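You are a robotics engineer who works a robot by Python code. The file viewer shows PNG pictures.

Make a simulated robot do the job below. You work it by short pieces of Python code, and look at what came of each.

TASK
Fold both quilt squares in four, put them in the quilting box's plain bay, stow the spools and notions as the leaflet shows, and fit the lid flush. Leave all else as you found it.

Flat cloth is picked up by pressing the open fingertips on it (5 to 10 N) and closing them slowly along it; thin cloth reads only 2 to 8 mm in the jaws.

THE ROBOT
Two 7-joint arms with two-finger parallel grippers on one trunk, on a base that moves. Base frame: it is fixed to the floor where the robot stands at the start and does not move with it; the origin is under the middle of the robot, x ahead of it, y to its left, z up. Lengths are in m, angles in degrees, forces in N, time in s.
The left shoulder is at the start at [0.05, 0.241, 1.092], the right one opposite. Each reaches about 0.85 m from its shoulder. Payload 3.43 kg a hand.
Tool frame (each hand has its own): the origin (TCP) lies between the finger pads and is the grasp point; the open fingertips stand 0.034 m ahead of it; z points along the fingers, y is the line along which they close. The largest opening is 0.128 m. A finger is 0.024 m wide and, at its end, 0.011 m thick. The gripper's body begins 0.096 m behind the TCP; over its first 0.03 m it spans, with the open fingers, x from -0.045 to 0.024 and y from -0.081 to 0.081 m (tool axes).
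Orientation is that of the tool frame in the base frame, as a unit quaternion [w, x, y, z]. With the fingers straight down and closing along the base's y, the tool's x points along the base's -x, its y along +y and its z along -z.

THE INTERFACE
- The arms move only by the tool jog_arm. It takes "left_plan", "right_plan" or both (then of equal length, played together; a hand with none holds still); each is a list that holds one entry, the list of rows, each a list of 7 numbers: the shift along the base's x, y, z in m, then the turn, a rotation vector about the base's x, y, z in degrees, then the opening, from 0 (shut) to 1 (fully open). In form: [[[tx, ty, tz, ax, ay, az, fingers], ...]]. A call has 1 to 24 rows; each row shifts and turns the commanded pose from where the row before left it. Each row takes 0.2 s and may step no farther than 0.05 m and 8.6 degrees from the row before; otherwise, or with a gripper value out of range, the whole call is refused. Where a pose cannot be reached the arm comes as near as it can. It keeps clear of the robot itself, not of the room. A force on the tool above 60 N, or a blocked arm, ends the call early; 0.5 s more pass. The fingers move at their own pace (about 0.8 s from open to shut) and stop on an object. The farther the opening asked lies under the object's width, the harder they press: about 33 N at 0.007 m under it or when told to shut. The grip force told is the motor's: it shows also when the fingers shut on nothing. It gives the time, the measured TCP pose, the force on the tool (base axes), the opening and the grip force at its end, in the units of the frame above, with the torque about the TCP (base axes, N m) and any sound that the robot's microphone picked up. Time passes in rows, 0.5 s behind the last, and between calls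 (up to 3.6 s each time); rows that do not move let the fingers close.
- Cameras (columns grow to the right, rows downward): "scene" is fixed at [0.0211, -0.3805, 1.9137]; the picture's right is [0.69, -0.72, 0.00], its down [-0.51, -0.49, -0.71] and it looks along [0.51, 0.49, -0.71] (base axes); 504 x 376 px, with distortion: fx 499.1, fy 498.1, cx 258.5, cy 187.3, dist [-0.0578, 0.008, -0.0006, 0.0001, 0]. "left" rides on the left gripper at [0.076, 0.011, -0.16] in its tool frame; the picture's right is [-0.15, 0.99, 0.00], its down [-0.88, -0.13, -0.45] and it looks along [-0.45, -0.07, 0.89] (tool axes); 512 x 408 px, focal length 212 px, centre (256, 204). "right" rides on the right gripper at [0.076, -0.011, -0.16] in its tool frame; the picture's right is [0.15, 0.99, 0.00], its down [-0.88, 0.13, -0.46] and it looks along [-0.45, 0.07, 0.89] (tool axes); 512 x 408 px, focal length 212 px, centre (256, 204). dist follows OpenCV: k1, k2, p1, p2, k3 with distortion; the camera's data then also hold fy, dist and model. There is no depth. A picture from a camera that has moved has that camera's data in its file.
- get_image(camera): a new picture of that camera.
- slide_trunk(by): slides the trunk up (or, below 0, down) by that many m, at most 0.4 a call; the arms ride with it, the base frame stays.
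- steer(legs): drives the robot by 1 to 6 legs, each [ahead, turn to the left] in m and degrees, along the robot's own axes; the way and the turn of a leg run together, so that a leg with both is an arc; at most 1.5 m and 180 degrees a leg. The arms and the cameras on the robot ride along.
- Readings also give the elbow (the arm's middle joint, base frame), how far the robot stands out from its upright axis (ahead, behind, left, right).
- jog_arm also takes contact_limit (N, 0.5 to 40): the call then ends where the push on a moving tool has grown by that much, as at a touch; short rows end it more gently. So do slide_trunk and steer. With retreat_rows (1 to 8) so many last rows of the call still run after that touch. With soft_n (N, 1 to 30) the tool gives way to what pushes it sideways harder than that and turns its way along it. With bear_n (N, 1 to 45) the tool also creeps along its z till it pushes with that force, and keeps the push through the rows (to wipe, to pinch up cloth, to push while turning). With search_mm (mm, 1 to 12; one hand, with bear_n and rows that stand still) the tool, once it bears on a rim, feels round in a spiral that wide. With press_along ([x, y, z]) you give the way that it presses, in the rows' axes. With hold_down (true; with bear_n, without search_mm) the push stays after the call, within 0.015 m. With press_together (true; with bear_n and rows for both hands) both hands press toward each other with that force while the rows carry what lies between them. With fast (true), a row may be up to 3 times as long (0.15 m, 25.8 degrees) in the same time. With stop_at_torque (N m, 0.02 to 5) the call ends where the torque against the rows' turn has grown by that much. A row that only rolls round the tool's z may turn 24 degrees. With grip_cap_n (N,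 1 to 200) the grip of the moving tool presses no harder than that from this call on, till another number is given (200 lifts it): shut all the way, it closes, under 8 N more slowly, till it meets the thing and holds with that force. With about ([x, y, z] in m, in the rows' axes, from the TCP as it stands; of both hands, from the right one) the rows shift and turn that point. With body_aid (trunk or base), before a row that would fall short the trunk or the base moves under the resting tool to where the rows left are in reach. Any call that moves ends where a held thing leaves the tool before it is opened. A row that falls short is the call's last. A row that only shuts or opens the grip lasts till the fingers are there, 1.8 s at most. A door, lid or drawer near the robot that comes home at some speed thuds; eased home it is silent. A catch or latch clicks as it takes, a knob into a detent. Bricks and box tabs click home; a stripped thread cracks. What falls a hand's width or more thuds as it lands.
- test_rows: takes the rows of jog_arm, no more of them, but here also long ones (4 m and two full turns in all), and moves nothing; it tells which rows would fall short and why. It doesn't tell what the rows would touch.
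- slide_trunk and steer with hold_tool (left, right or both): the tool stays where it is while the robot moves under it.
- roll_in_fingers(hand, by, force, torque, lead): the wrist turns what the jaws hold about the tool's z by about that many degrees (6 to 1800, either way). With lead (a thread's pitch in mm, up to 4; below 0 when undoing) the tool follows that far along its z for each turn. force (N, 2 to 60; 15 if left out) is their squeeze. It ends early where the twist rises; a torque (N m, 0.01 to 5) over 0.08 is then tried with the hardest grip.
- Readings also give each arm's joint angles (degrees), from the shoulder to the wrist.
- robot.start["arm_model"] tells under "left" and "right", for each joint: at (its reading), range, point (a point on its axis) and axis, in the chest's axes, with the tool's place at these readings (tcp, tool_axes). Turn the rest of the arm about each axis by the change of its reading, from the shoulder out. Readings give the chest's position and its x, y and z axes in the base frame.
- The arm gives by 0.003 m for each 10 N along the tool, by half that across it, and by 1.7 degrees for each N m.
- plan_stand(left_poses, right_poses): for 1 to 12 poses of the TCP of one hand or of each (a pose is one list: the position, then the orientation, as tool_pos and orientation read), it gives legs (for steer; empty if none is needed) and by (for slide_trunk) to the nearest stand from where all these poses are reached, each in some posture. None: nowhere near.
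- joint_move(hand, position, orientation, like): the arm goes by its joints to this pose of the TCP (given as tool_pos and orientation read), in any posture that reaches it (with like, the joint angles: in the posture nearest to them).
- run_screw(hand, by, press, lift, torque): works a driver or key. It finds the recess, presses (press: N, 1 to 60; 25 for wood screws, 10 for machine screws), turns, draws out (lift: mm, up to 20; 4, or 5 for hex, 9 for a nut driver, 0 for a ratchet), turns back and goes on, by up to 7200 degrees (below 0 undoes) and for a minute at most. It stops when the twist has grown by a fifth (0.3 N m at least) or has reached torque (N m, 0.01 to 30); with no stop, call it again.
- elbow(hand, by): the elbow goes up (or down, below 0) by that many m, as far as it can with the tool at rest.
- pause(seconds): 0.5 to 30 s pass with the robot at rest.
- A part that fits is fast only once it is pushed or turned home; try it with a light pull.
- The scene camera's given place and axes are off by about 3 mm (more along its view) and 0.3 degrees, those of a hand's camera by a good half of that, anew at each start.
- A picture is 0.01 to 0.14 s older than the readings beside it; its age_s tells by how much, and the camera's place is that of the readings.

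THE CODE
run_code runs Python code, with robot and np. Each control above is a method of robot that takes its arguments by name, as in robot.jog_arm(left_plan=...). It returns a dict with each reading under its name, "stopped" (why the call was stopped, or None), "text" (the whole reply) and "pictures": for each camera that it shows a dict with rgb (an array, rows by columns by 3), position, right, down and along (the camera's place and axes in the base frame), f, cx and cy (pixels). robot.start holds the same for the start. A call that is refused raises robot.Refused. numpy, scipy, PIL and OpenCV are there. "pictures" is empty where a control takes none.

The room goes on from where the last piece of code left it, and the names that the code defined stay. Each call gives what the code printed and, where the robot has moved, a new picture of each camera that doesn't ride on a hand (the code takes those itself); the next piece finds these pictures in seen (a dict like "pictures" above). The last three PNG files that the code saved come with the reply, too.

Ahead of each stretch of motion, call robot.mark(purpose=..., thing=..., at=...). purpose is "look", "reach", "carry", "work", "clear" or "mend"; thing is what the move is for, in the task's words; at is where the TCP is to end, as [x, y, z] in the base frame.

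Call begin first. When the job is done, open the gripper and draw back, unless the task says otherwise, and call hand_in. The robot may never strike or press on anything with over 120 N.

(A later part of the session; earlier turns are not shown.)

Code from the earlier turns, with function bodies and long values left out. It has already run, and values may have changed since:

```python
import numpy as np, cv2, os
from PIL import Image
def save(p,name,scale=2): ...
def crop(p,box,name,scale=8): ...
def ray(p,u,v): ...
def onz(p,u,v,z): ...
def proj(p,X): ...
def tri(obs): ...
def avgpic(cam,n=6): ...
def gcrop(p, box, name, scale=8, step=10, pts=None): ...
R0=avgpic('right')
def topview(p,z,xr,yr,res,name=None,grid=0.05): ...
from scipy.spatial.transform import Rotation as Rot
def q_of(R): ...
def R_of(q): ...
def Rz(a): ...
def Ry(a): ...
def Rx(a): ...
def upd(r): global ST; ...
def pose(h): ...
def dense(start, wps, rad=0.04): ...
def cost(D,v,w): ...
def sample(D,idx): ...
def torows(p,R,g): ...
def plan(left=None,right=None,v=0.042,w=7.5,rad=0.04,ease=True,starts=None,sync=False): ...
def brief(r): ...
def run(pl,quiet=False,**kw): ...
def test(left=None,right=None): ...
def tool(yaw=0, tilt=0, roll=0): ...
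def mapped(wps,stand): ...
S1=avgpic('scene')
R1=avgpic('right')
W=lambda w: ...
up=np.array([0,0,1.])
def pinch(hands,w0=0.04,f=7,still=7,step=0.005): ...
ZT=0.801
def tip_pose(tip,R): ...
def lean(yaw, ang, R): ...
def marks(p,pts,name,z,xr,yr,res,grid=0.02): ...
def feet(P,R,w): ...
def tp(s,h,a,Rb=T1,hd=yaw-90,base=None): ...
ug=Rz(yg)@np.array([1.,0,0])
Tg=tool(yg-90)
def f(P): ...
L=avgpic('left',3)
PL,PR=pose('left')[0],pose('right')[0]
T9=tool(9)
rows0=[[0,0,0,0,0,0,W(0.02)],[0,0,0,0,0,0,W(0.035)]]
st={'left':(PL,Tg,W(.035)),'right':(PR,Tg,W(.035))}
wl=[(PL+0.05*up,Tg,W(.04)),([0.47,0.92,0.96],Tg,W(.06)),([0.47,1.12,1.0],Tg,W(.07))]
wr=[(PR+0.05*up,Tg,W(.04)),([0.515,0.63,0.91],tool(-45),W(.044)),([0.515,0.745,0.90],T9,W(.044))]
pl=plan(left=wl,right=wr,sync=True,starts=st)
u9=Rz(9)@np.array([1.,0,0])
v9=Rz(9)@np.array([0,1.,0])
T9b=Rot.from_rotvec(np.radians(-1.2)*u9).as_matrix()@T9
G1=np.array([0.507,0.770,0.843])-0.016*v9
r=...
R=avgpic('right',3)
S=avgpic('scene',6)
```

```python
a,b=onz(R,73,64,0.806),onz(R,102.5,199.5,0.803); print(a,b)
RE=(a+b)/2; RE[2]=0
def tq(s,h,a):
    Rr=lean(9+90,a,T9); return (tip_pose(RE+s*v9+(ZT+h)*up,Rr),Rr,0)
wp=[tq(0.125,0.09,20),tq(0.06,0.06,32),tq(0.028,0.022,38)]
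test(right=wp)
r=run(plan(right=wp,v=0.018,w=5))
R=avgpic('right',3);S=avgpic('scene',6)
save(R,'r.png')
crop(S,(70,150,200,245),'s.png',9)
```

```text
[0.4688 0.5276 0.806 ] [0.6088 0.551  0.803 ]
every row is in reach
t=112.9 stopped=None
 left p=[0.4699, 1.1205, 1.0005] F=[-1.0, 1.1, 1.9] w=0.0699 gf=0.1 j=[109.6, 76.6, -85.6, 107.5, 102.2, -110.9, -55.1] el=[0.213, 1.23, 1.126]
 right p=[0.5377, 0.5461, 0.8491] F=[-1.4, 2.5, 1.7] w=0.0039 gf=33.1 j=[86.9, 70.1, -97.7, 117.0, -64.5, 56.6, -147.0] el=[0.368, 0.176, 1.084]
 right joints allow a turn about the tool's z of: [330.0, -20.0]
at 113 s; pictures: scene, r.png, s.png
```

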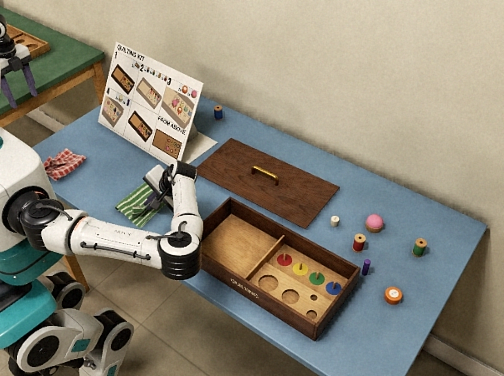

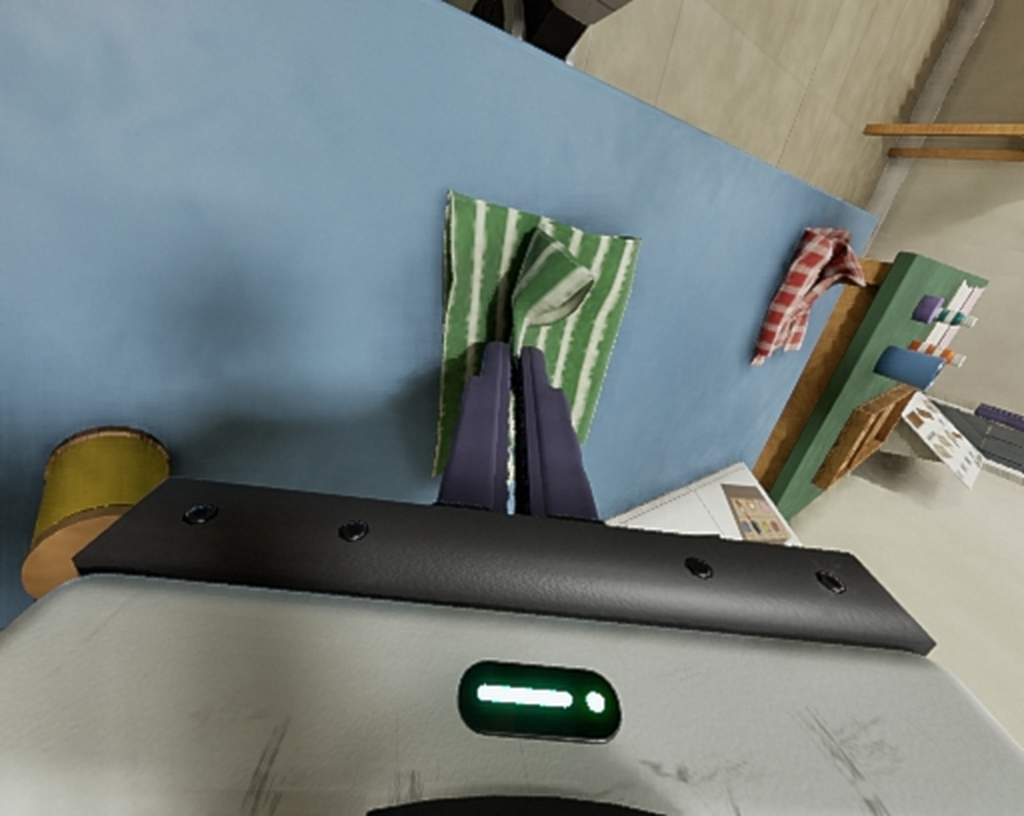

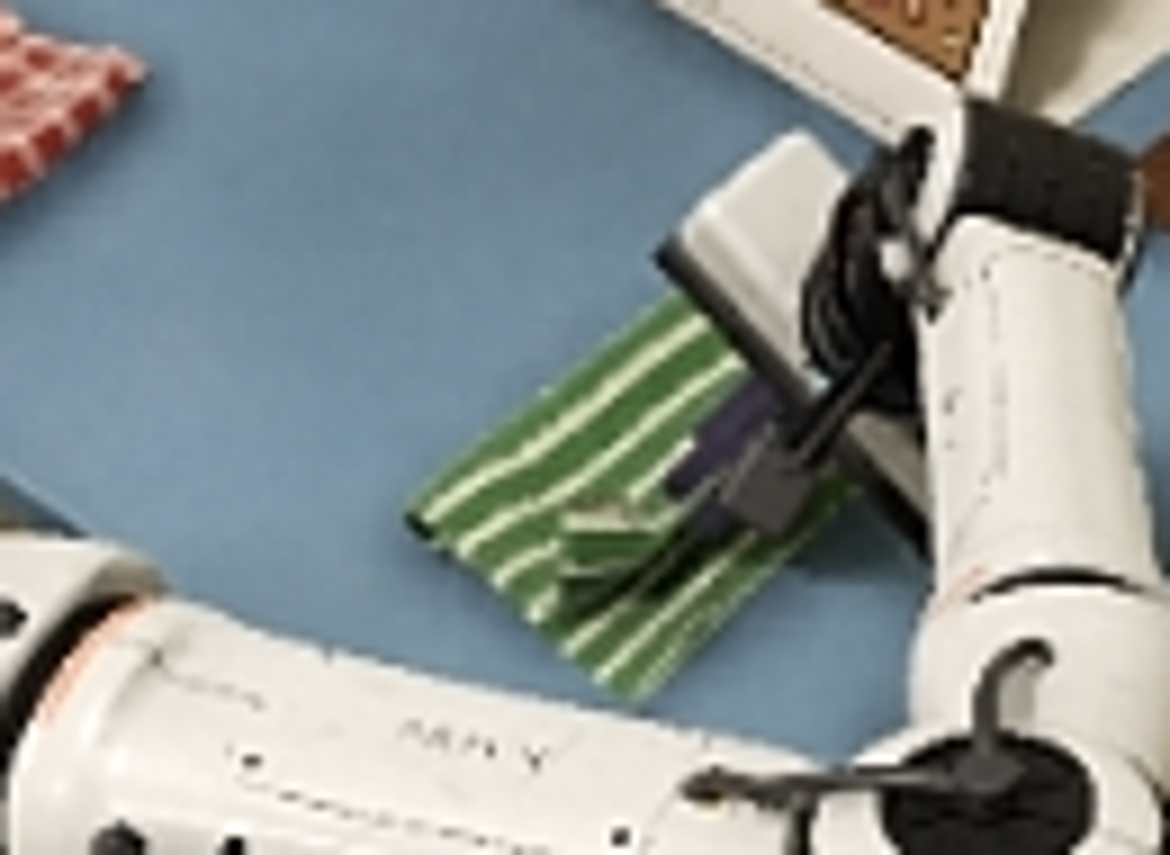

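```python
P1,R1_=pose('right')
robot.mark(purpose='clear',thing='green quilt square',at=[0.54,0.63,0.93])
Rm=lean(99,25,T9)
pl=plan(right=[(P1-0.03*v9+0.012*up,lean(99,33,T9),W(.02)),(P1-0.03*v9+0.06*up,lean(99,18,T9),W(.04)),([0.535,0.635,0.93],T9,W(.044))],v=0.028,starts={'right':(P1,R1_,W(.02))},rad=0.02)
r=run({'right':[[0,0,0,0,0,0,W(.011)],[0,0,0,0,0,0,W(.02)]]+pl['right']})
R=avgpic('right',3);S=avgpic('scene',6)
save(R,'r.png')
topview(R,0.808,(0.42,0.66),(0.48,0.72),0.0003,'t.png',0.02);
crop(S,(70,150,200,245),'s.png',9)
```

```text
t=116.3 stopped=None
 left p=[0.4699, 1.1203, 1.0006] F=[-1.3, 0.3, 0.7] w=0.0699 gf=0.2 j=[109.6, 76.7, -85.6, 107.6, 102.1, -110.8, -55.1] el=[0.213, 1.23, 1.126]
 right p=[0.5345, 0.6356, 0.9302] F=[0.1, -0.6, -0.6] w=0.0438 gf=0.0 j=[109.1, 30.2, -98.0, 111.0, -73.9, 85.5, -103.8] el=[0.491, 0.337, 1.182]
 right joints allow a turn about the tool's z of: [300.0, -70.0]
at 116 s; pictures: scene, r.png, t.png, s.png
```

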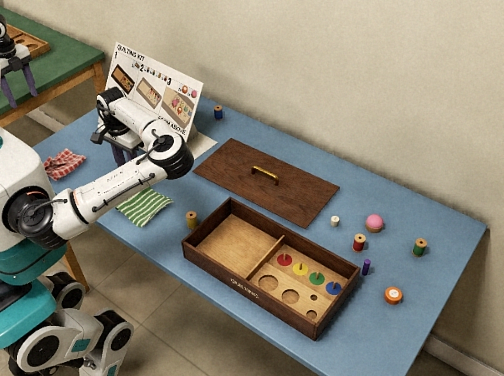

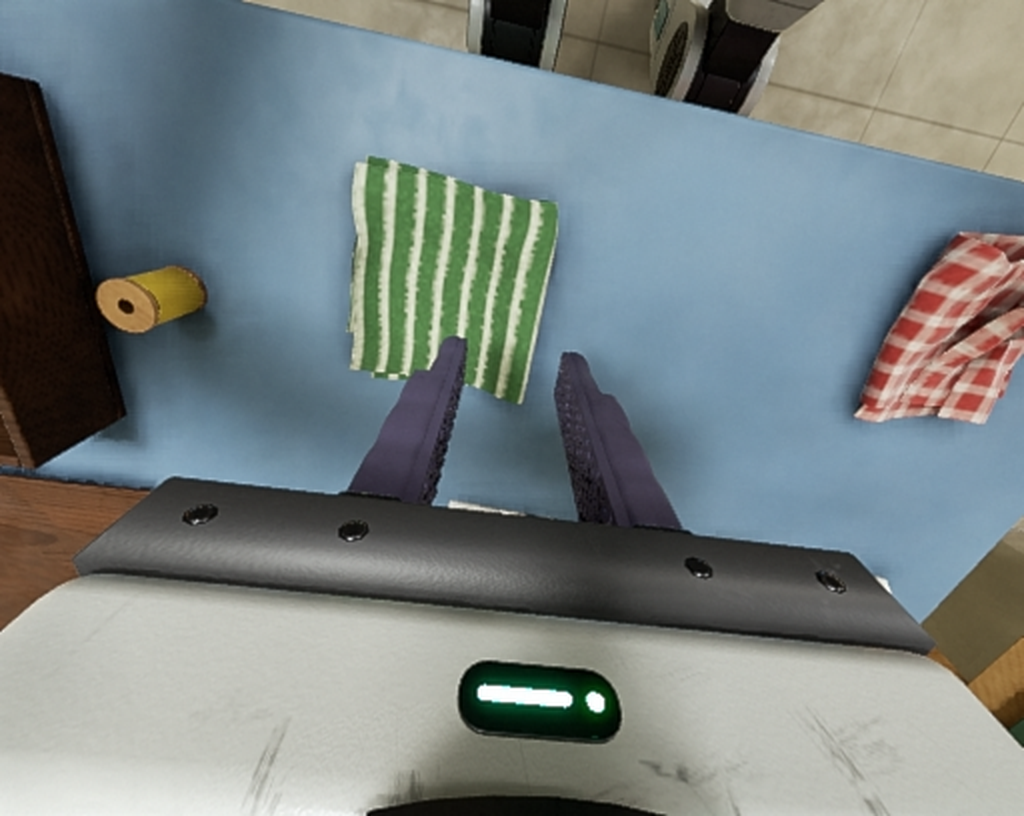

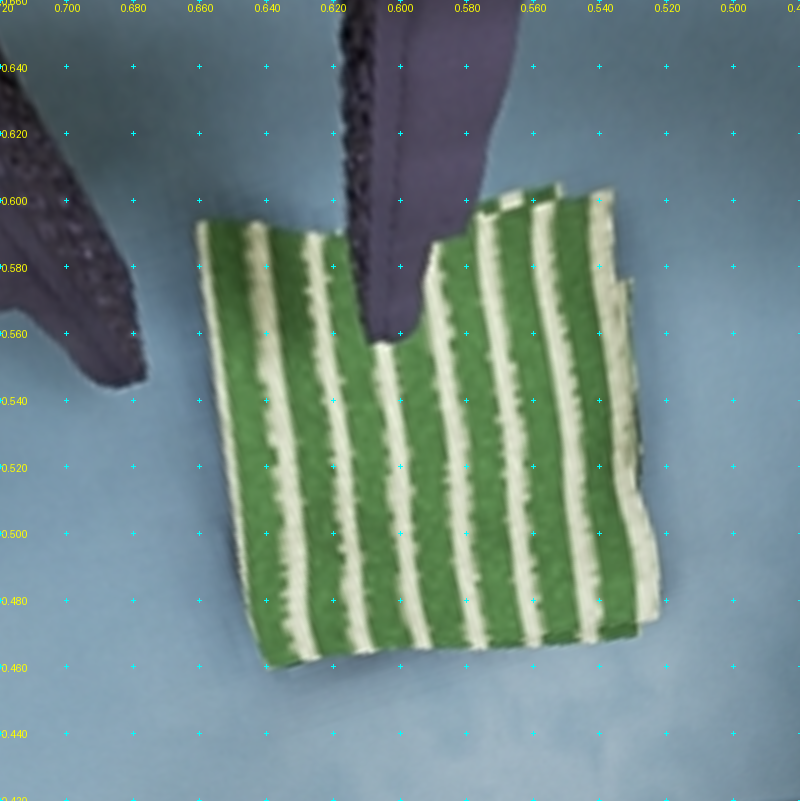

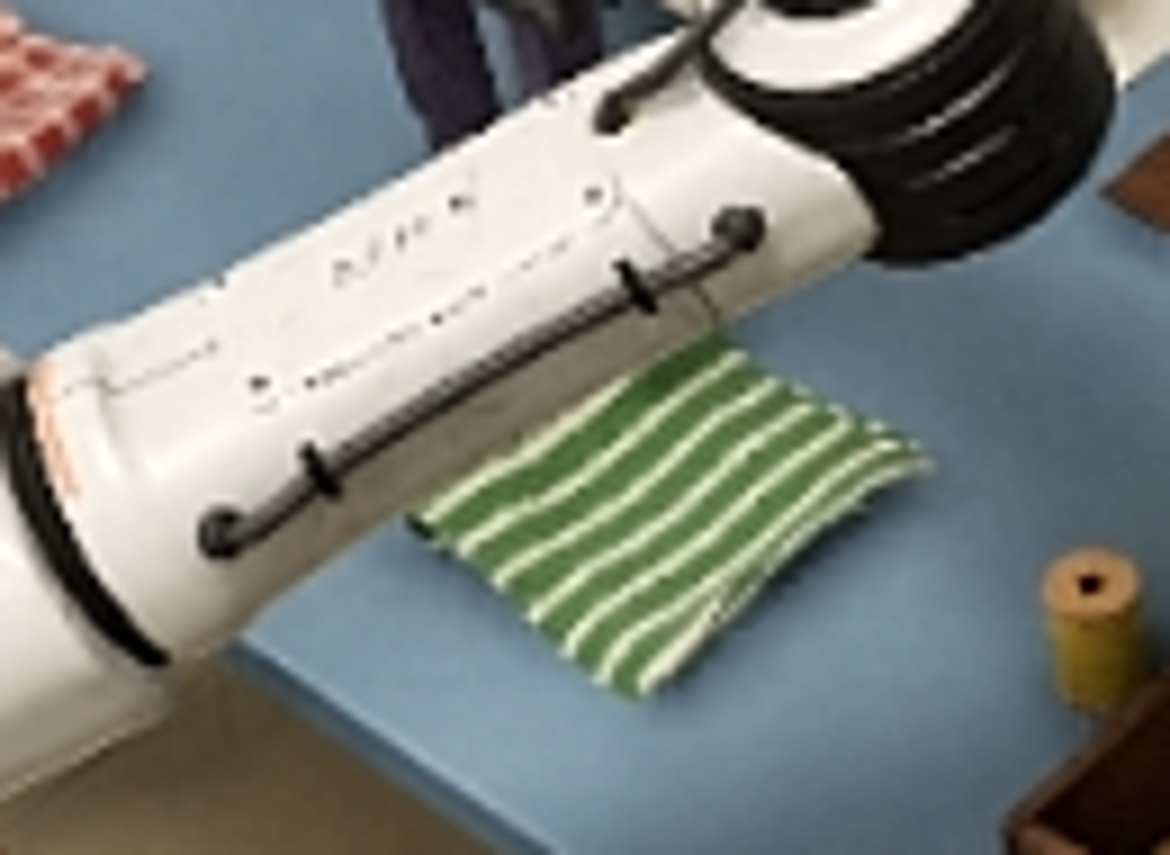

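```python
L=avgpic('left',4)
save(L,'l.png')
topview(R,0.812,(0.34,0.58),(0.82,1.06),0.0003,'t.png',0.02);
S2=avgpic('scene',10)
# box from earlier pictures
print('rim fl',tri([(S1,230,196),(R1,105,160.5),(R0,471,285)]))
print('floor fl',tri([(S1,231,213.2),(R1,98.5,143.5),(R0,446,262.5)]))
gcrop(S2,(175,185,370,350),'s.png',7)
```

```text
rim fl (array([0.6925, 0.3788, 0.8741]), [0.0014, 0.0029, 0.0015])
floor fl (array([0.6752, 0.3495, 0.8341]), [0.0075, 0.0102, 0.0066])
at 116 s; pictures: l.png, t.png, s.png
```

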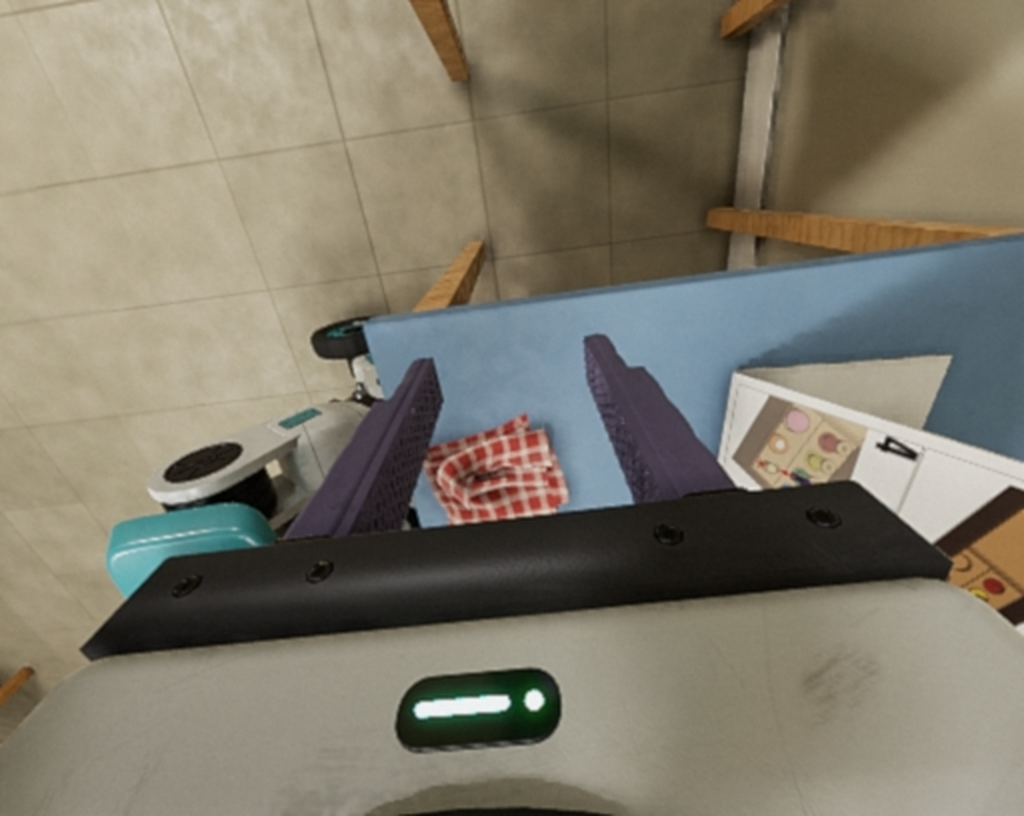

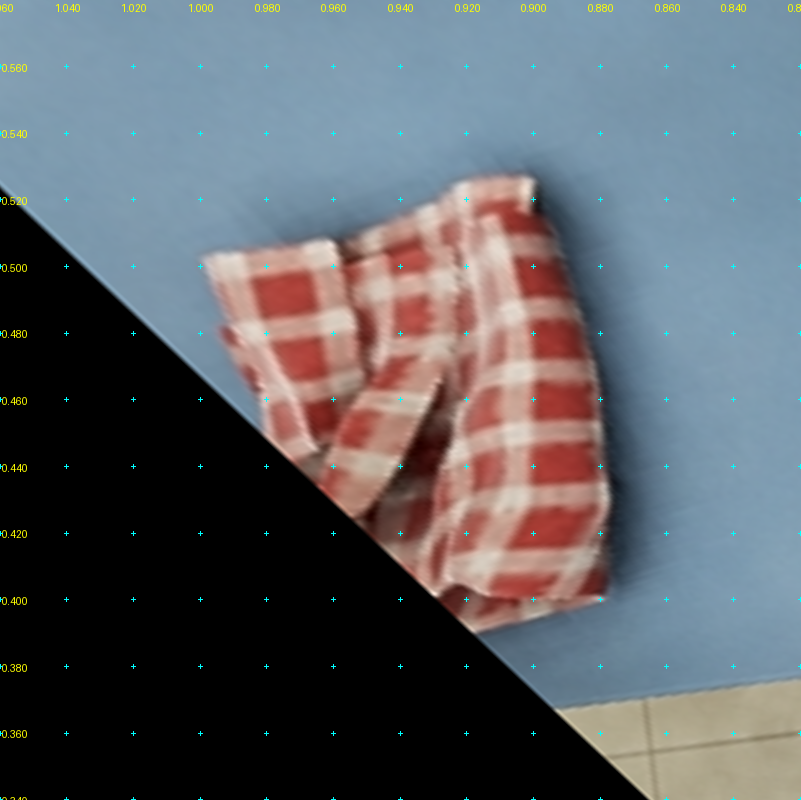

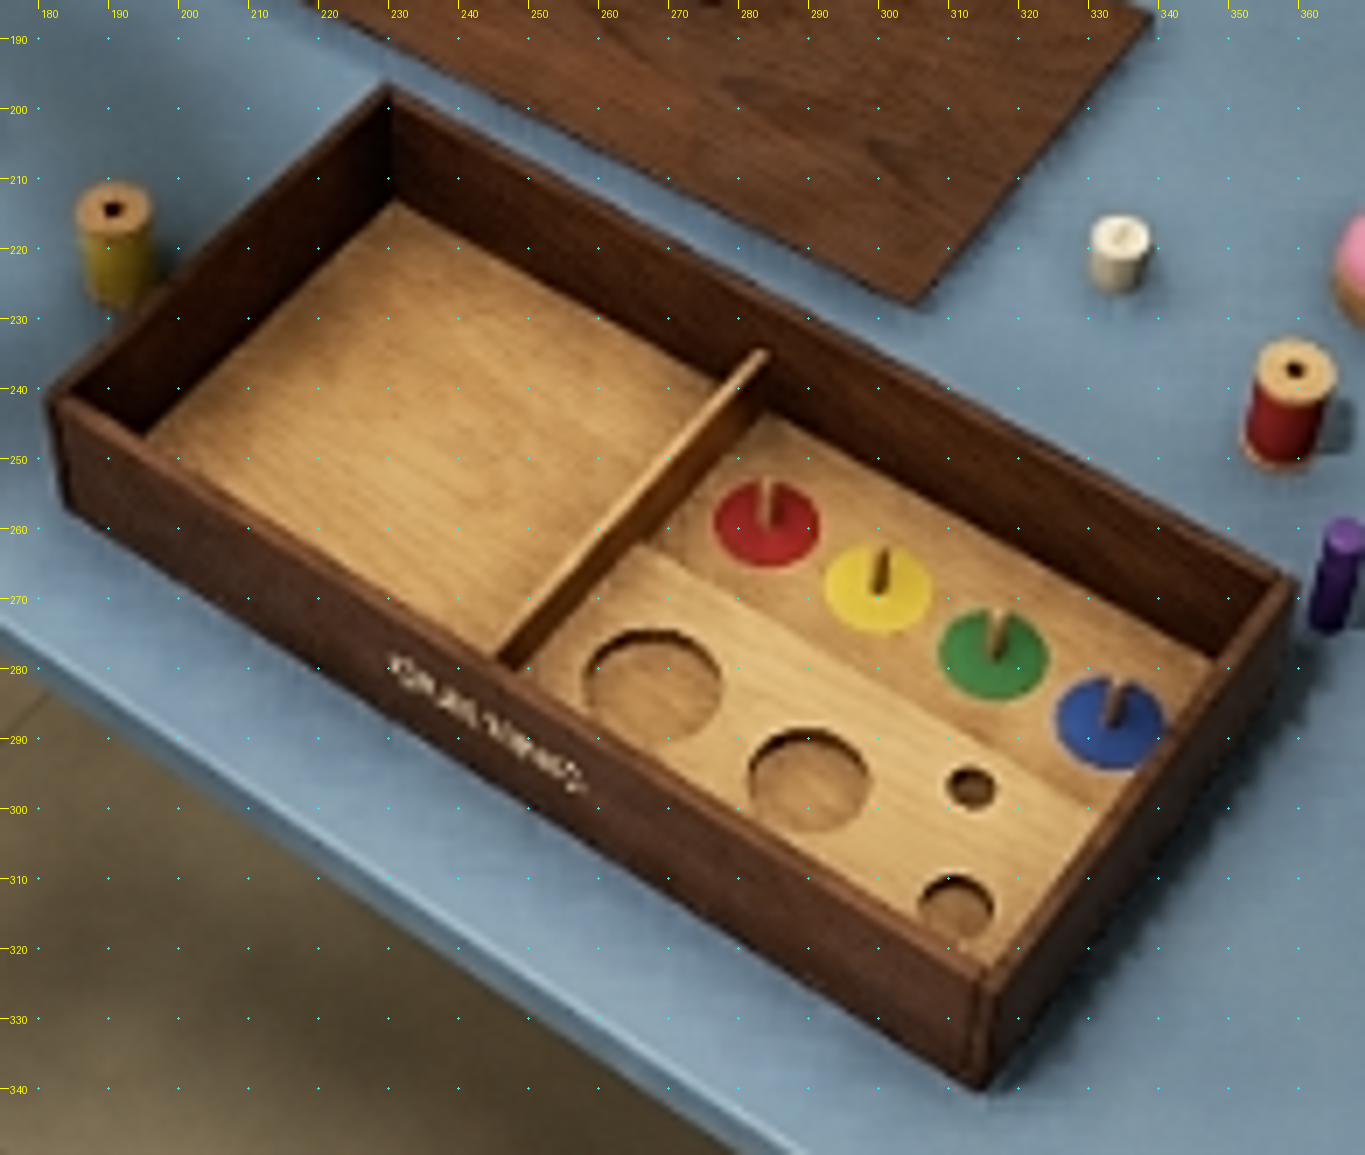

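```python
for n,uu,vv_,z in [('rim fl',229.7,196,.873),('rim nl',181,241,.873),('rim nr',314.7,325,.873),('rim fr',360,267.5,.873),('bot nl',184,256.8,.801),('bot nr',314.7,340.5,.801),
   ('floor fl',231,213.2,.809),('div far top',283.5,234.7,.845),('div far bot',284.5,243.3,.809),('div near top',246.5,278.5,.845),
   ('red',284,259.2,.81),('yel',300,268.5,.81),('grn',316.5,278,.81),('blu',333.3,287.7,.81),('w1',267.6,282.3,.825),('w2',290,296,.825),('w3',313.3,297,.825),('w4',311,314.3,.825)]:
    print(n,onz(S2,uu,vv_,z))
print('red spine far', tri([(R,427.5,207.5),(S,86.5,157.7)]))
```

```text
rim fl [0.691  0.3799 0.873 ]
rim nl [0.4843 0.3524 0.873 ]
rim nr [ 0.5378 -0.0647  0.873 ]
rim fr [ 0.7448 -0.044   0.873 ]
bot nl [0.4858 0.3536 0.801 ]
bot nr [ 0.5409 -0.0698  0.801 ]
floor fl [0.6852 0.3721 0.809 ]
div far top [0.7086 0.1846 0.845 ]
div far bot [0.7103 0.1806 0.809 ]
div near top [0.5339 0.1555 0.845 ]
red [0.6671 0.1439 0.81  ]
yel [0.6737 0.0919 0.81  ]
grn [0.6806 0.04   0.81  ]
blu [ 0.6872 -0.0112  0.81  ]
w1 [0.5731 0.1176 0.825 ]
w2 [0.5821 0.048  0.825 ]
w3 [0.6208 0.0032 0.825 ]
w4 [ 0.5782 -0.0246  0.825 ]
red spine far (array([0.5318, 0.9279, 0.7877]), [0.0005, 0.0005])
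at 116 s; pictures: none, as the robot has not moved
```

```python
yb=7.3
ub=Rz(yb)@np.array([1.,0,0]); vb=Rz(yb)@np.array([0,1.,0]); BC=np.array([0.6145,0.156,0.0])
u12=Rz(12)@np.array([1.,0,0]); v12=Rz(12)@np.array([0,1.,0]); T12=tool(12)
T12b=Rot.from_rotvec(np.radians(1.5)*u12).as_matrix()@T12
G=np.array([0.467,0.882,0.848])+0.012*v12
test(right=[(G+0.05*up,T12b,W(.04)),(G-0.012*up,T12b,W(.04)),(G+0.14*up,T12,0),(BC+0.18*vb+1.05*up,tool(yb),0),(BC+0.05*vb+0.86*up,tool(yb),0)])
robot.mark(purpose='reach',thing='red quilt square',at=list(G))
r=run(plan(right=[(G+0.05*up,T12b,W(.04)),(G,T12b,W(.04))]))
R=avgpic('right',3)
marks(R,feet(*pose('right'),0.04),'t.png',0.812,(0.34,0.58),(0.82,1.06),0.0003)
save(R,'r.png')
```

```text
right hand would fall short: row 3 (row 3: the arm would meet the robot's body; short by 0.089 m and 1.0 degrees; another posture of the arm reaches the last pose; with body_aid the robot looks for a place from which the rows are in reach)
t=119.0 stopped=None
 left p=[0.4699, 1.1203, 1.0006] F=[-1.0, -0.3, 2.3] w=0.0699 gf=0.2 j=[109.6, 76.7, -85.6, 107.6, 102.1, -110.8, -55.1] el=[0.213, 1.23, 1.126]
 right p=[0.4646, 0.8932, 0.8476] F=[0.6, 0.3, 1.1] w=0.0399 gf=0.0 j=[94.8, -17.7, -96.7, 74.9, -83.5, 82.1, -93.7] el=[0.488, 0.5899, 1.116]
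 right joints allow a turn about the tool's z of: [50.0, -70.0]
at 119 s; pictures: scene, t.png, r.png
```

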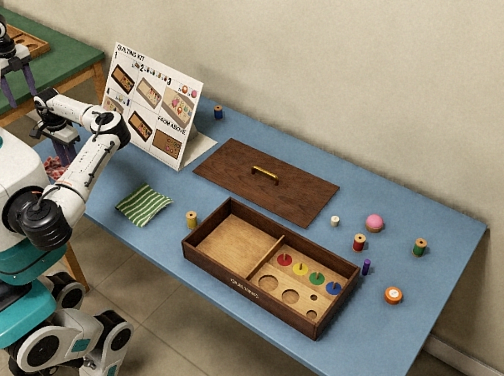

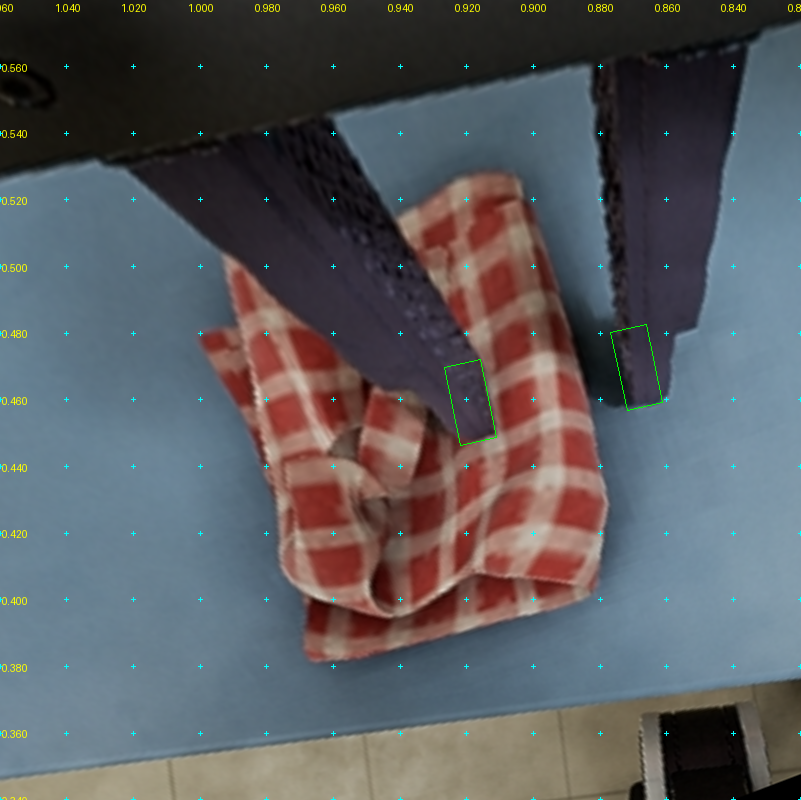

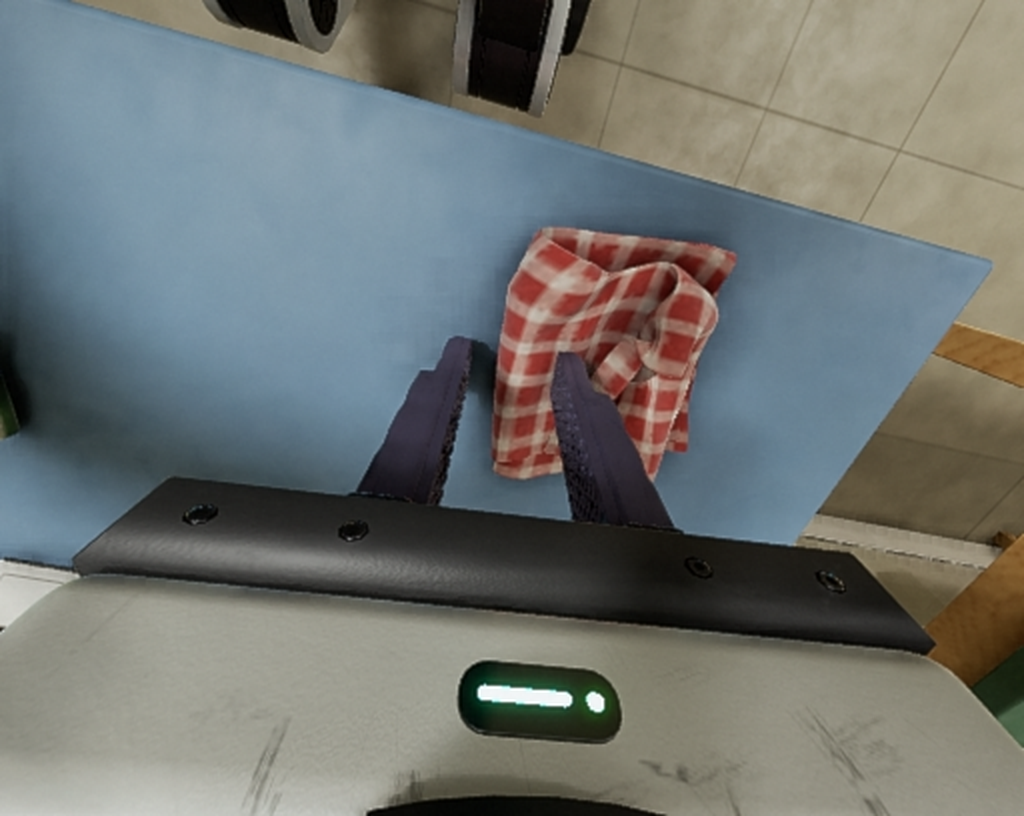

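```python
robot.mark(purpose='reach',thing='red quilt square',at=list(G-0.012*up))
wp=[(G+0.04*up-0.02*v12+0.01*u12,T12,0),([0.51,0.79,0.985],T12,0)]
test(right=wp)
r=pinch(['right'],w0=0.04,f=11,still=10)
R=avgpic('right',3)
crop(R,(200,100,380,250),'r2.png',6)
```

```text
every row is in reach
t=128.4 stopped=None
 left p=[0.4695, 1.1199, 1.0009] F=[-1.1, -0.4, 1.9] w=0.0699 gf=0.0 j=[109.5, 76.7, -85.6, 107.6, 102.1, -110.8, -55.1] el=[0.213, 1.23, 1.126]
 right p=[0.4654, 0.8937, 0.836] F=[0.0, -3.4, 9.9] w=0.0063 gf=8.4 j=[93.6, -17.9, -97.8, 74.4, -84.4, 81.1, -93.9] el=[0.488, 0.591, 1.11]
 right joints allow a turn about the tool's z of: [0.0, -70.0]
at 128 s; pictures: scene, r2.png
```

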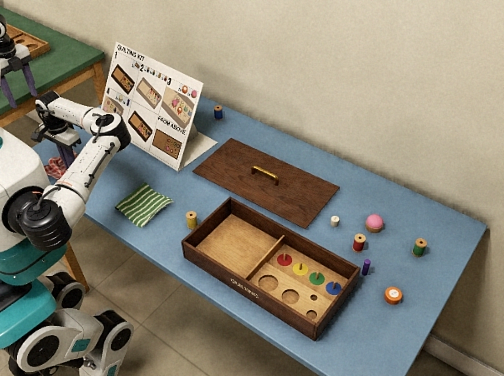

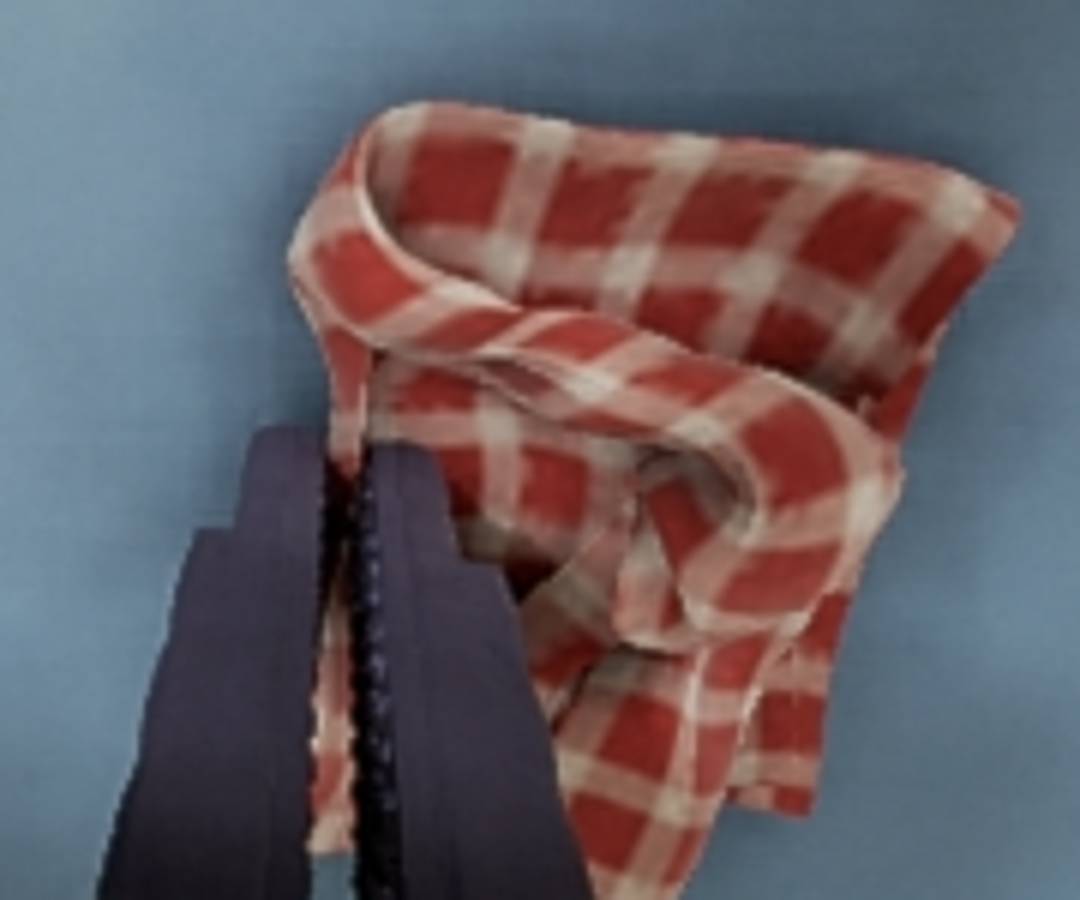

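```python
robot.mark(purpose='carry',thing='red quilt square',at=list(BC+0.05*vb+0.86*up))
pl=plan(right=wp,v=0.022)
r=run({'right':[[0,0,0,0,0,0,0]]+pl['right']})
R=avgpic('right',3);L=avgpic('left',3);S=avgpic('scene',6)
save(R,'r.png');save(L,'l.png')
crop(S,(30,90,180,230),'s.png',7)
```

```text
t=131.0 stopped=None
 left p=[0.4698, 1.1204, 1.0006] F=[-1.2, -0.5, 1.6] w=0.0699 gf=0.0 j=[109.6, 76.7, -85.6, 107.6, 102.1, -110.8, -55.1] el=[0.212, 1.23, 1.126]
 right p=[0.5097, 0.7896, 0.9811] F=[0.3, 0.8, -0.4] w=0.0024 gf=33.4 j=[106.2, 1.5, -85.5, 87.0, -73.8, 95.4, -98.7] el=[0.509, 0.49, 1.182]
 right joints allow a turn about the tool's z of: [300.0, -70.0]
at 131 s; pictures: scene, r.png, l.png, s.png
```

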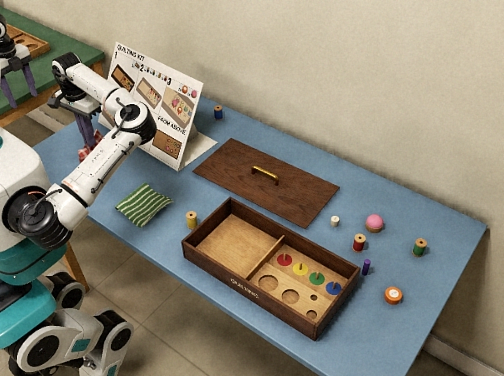

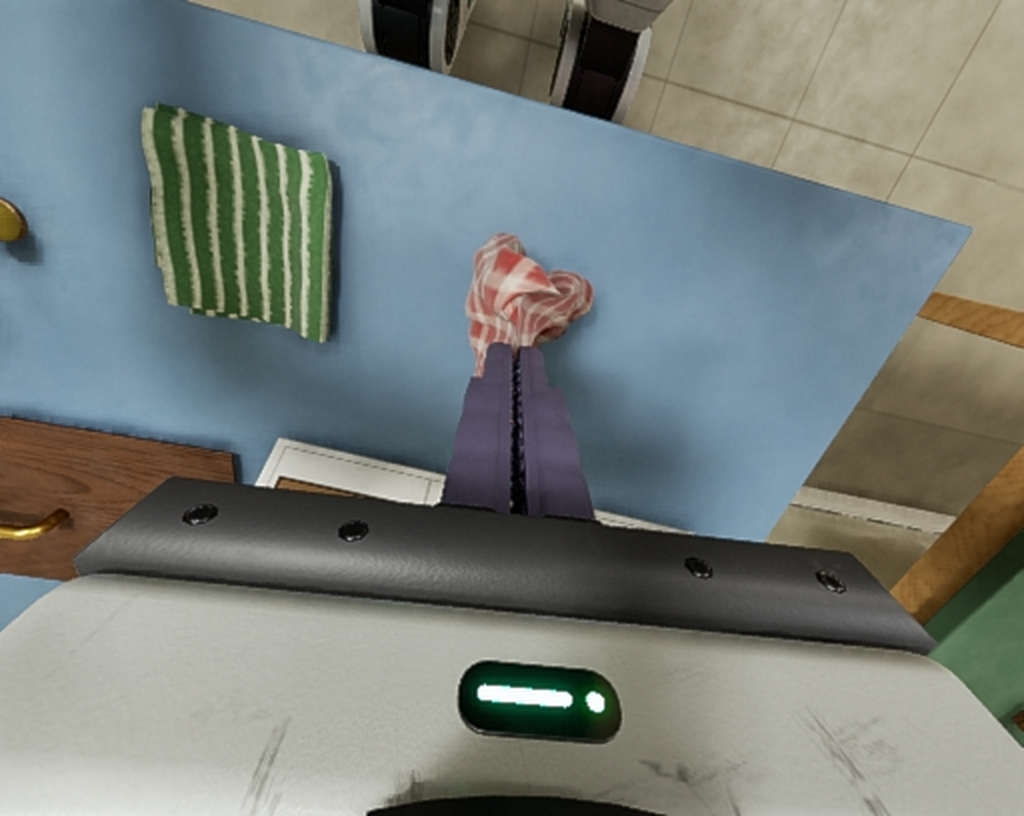

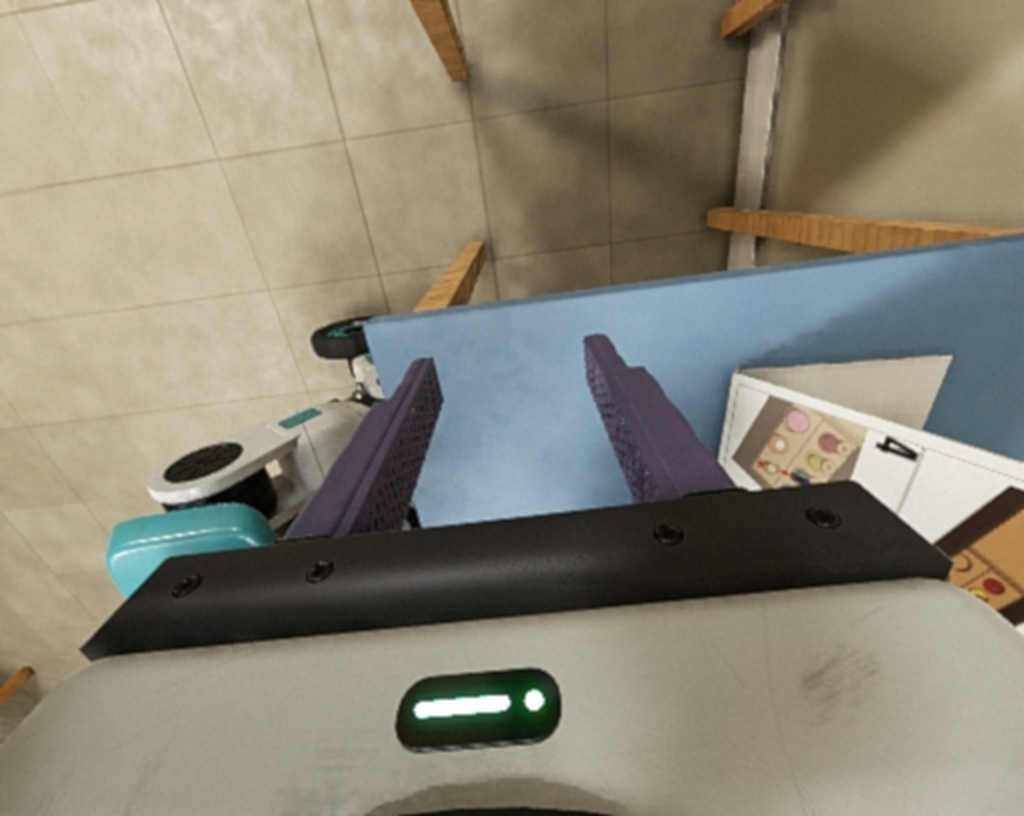

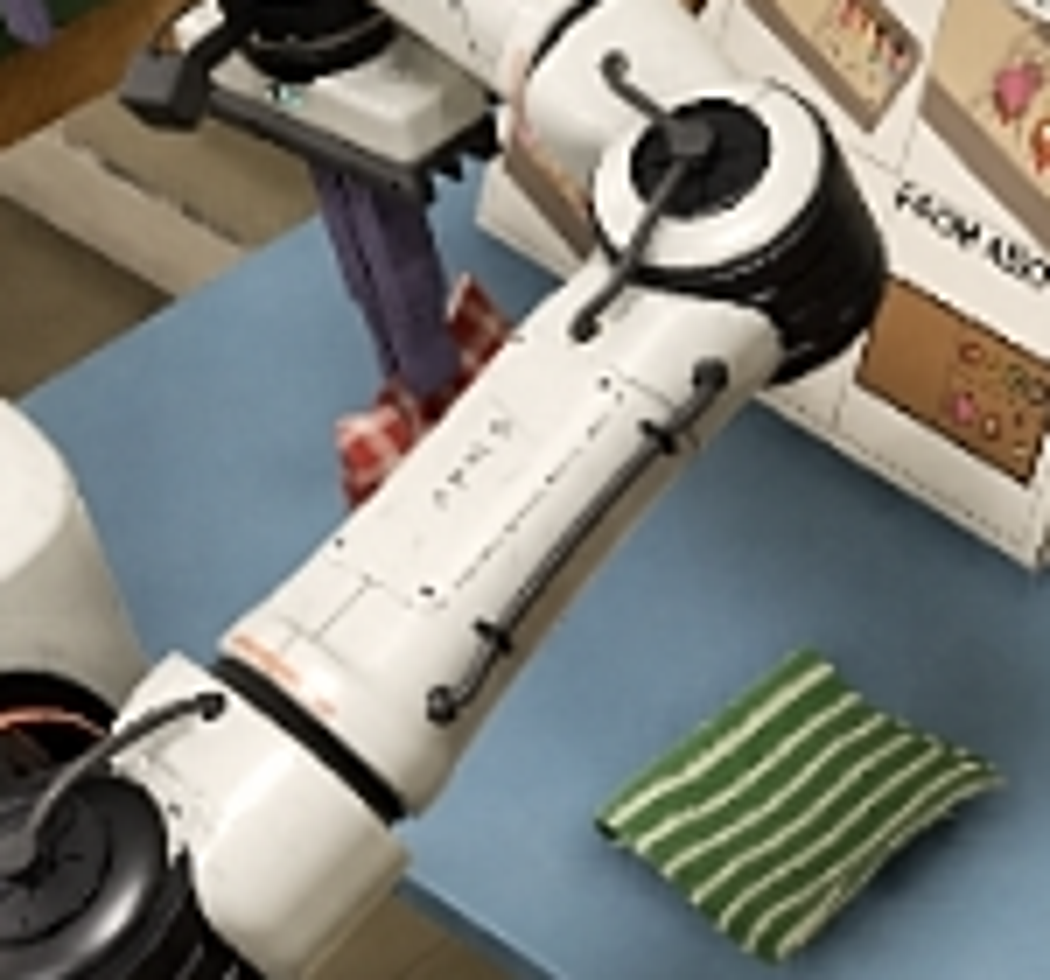

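```python
Tlk=lean(-88,58,tool(-88))
pk=np.array([0.485,0.99,0.975])
test(left=[(pk,Tlk,1.0)])
robot.mark(purpose='look',thing='red quilt square',at=list(pk))
r=run(plan(left=[(pk,Tlk,1.0)]))
L=avgpic('left',6)
im=Image.fromarray(L['rgb'].astype(np.uint8)).rotate(180); 
c=proj(L,[0.51,0.79,0.89]); print(c)
im=Image.fromarray(L['rgb'].astype(np.uint8)).crop((int(c[0]-70),int(c[1]-65),int(c[0]+70),int(c[1]+65))).rotate(180).resize((980,910),Image.BICUBIC); im.save('l2.png')
crop(R,(215,100,315,200),'r2.png',8)
```

```text
every row is in reach
t=133.6 stopped=None
 left p=[0.485, 0.99, 0.975] F=[1.0, -0.2, 3.1] w=0.1278 gf=0.1 j=[88.5, 83.6, -87.4, 102.4, 147.1, -78.5, -81.0] el=[0.181, 1.2349, 1.094]
 right p=[0.5095, 0.7899, 0.9808] F=[1.0, 0.7, -0.8] w=0.0024 gf=33.5 j=[106.2, 1.4, -85.5, 87.0, -73.8, 95.4, -98.7] el=[0.509, 0.491, 1.182]
 left joints allow a turn about the tool's z of: [90.0, -250.0]
[268.6109 162.4712]
at 134 s; pictures: scene, l2.png, r2.png
```

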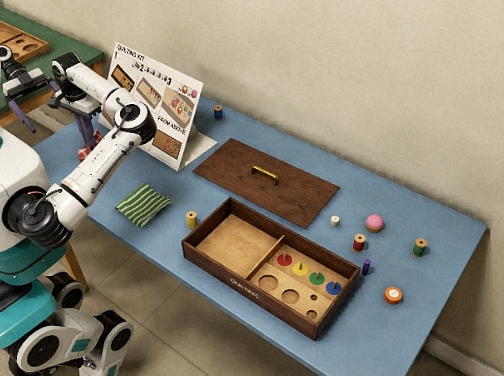

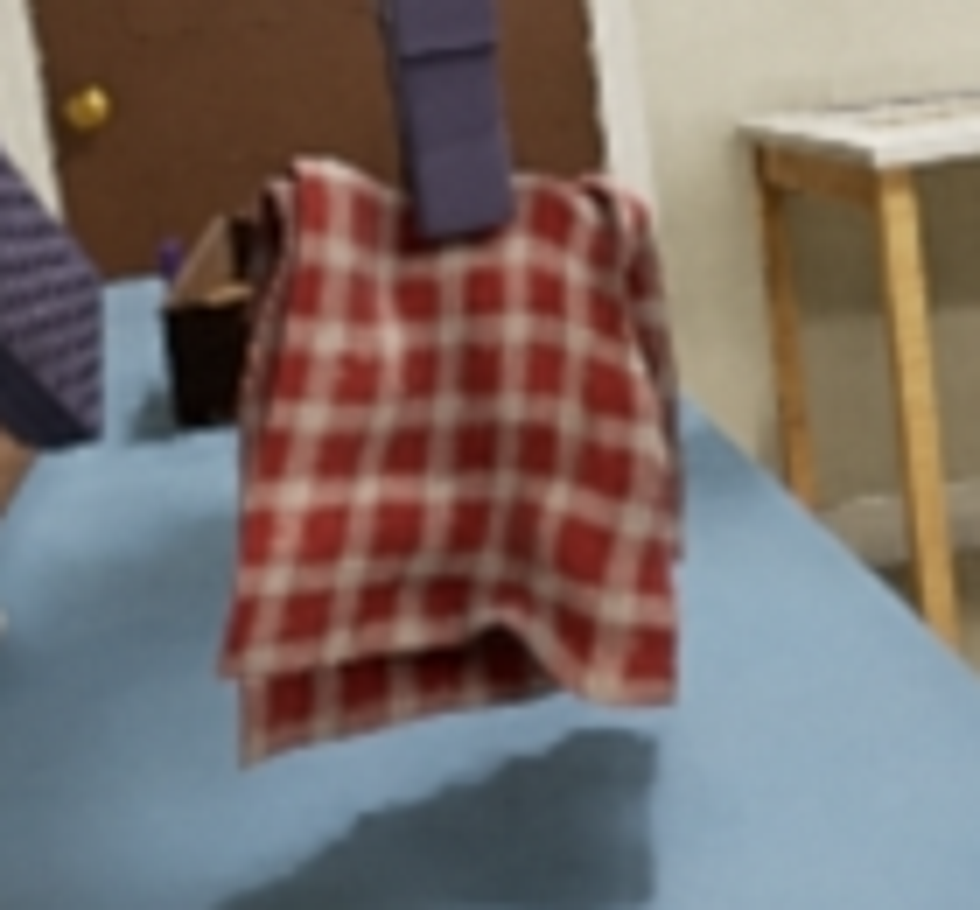

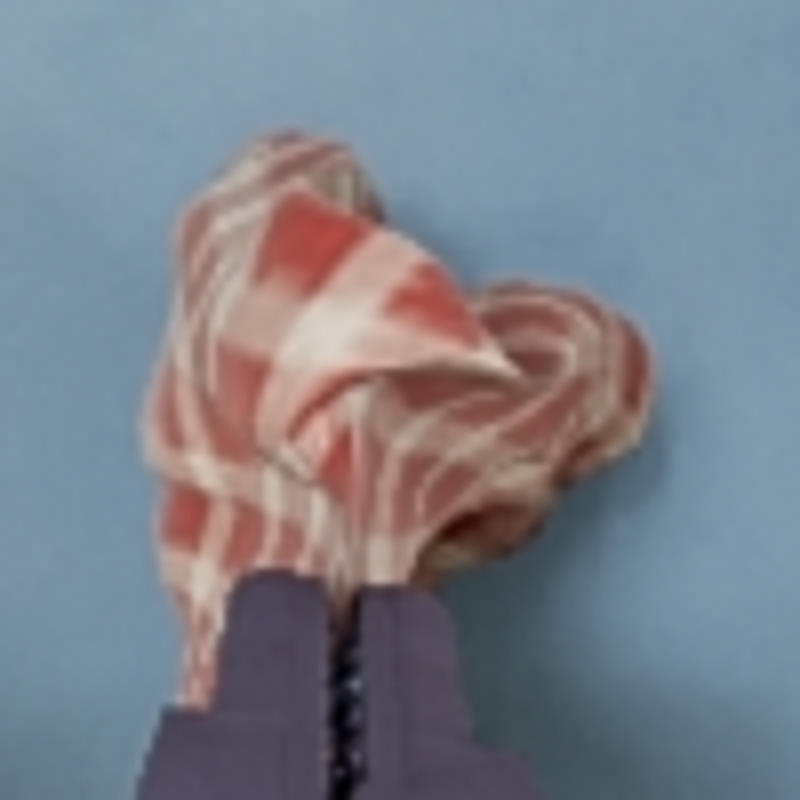

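```python
Tb=tool(yb)
def bay(v,z,a=0,du=0.0,hd=yb+90):
    Rr=lean(hd,a,Tb); return (tip_pose(BC+v*vb+du*ub+z*up,Rr),Rr,0)
du=-0.005
wp1=[([0.535,0.68,1.055],tool(10),0),bay(0.26,1.03,0,du),bay(0.168,1.02,0,du),bay(0.168,0.958,0,du)]
wp2=[bay(0.14,0.936,4,du),bay(0.08,0.868,12,du),bay(0.052,0.83,15,du)]
test(right=wp1+wp2)
robot.mark(purpose='carry',thing='red quilt square',at=list(wp2[-1][0]))
p1=plan(right=wp1,v=0.032,rad=0.03)
p2=plan(right=wp2,v=0.018,starts={'right':wp1[-1]})
print(len(p1['right']),len(p2['right']))
r=run(p1,quiet=True)
R=avgpic('right',2); save(R,'r0.png')
r=run(plan(right=wp2,v=0.018))
R=avgpic('right',3);S=avgpic('scene',6)
save(R,'r.png')
crop(S,(170,170,320,300),'s.png',7)
```

```text
right hand would fall short: row 6, 7 (row 6: joint 7 at its end (1 is at the shoulder); short by 0.019 m and 2.0 degrees; another posture of the arm reaches the last pose; with body_aid the robot looks for a place from which the rows are in reach)
19 12
t=140.4 stopped=None
 left p=[0.485, 0.9903, 0.975] F=[-1.1, 0.7, 4.0] w=0.1278 gf=0.1 j=[92.4, 83.6, -91.4, 102.4, 147.5, -78.4, -81.1] el=[0.181, 1.235, 1.095]
 right p=[0.5975, 0.2413, 0.9157] F=[-0.5, 0.4, 0.9] w=0.0021 gf=32.9 j=[99.6, 82.1, -91.1, 89.1, -78.6, 97.1, -172.5] el=[0.309, 0.15, 1.103]
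 right hand out of reach, approached as far as the arm can: row 8 (row 8: joint 7 at its end (1 is at the shoulder); short by 0.011 m and 1.0 degrees) | right joints allow a turn about the tool's z of: [340.0, 0.0]
at 140 s; pictures: scene, r0.png, r.png, s.png
```

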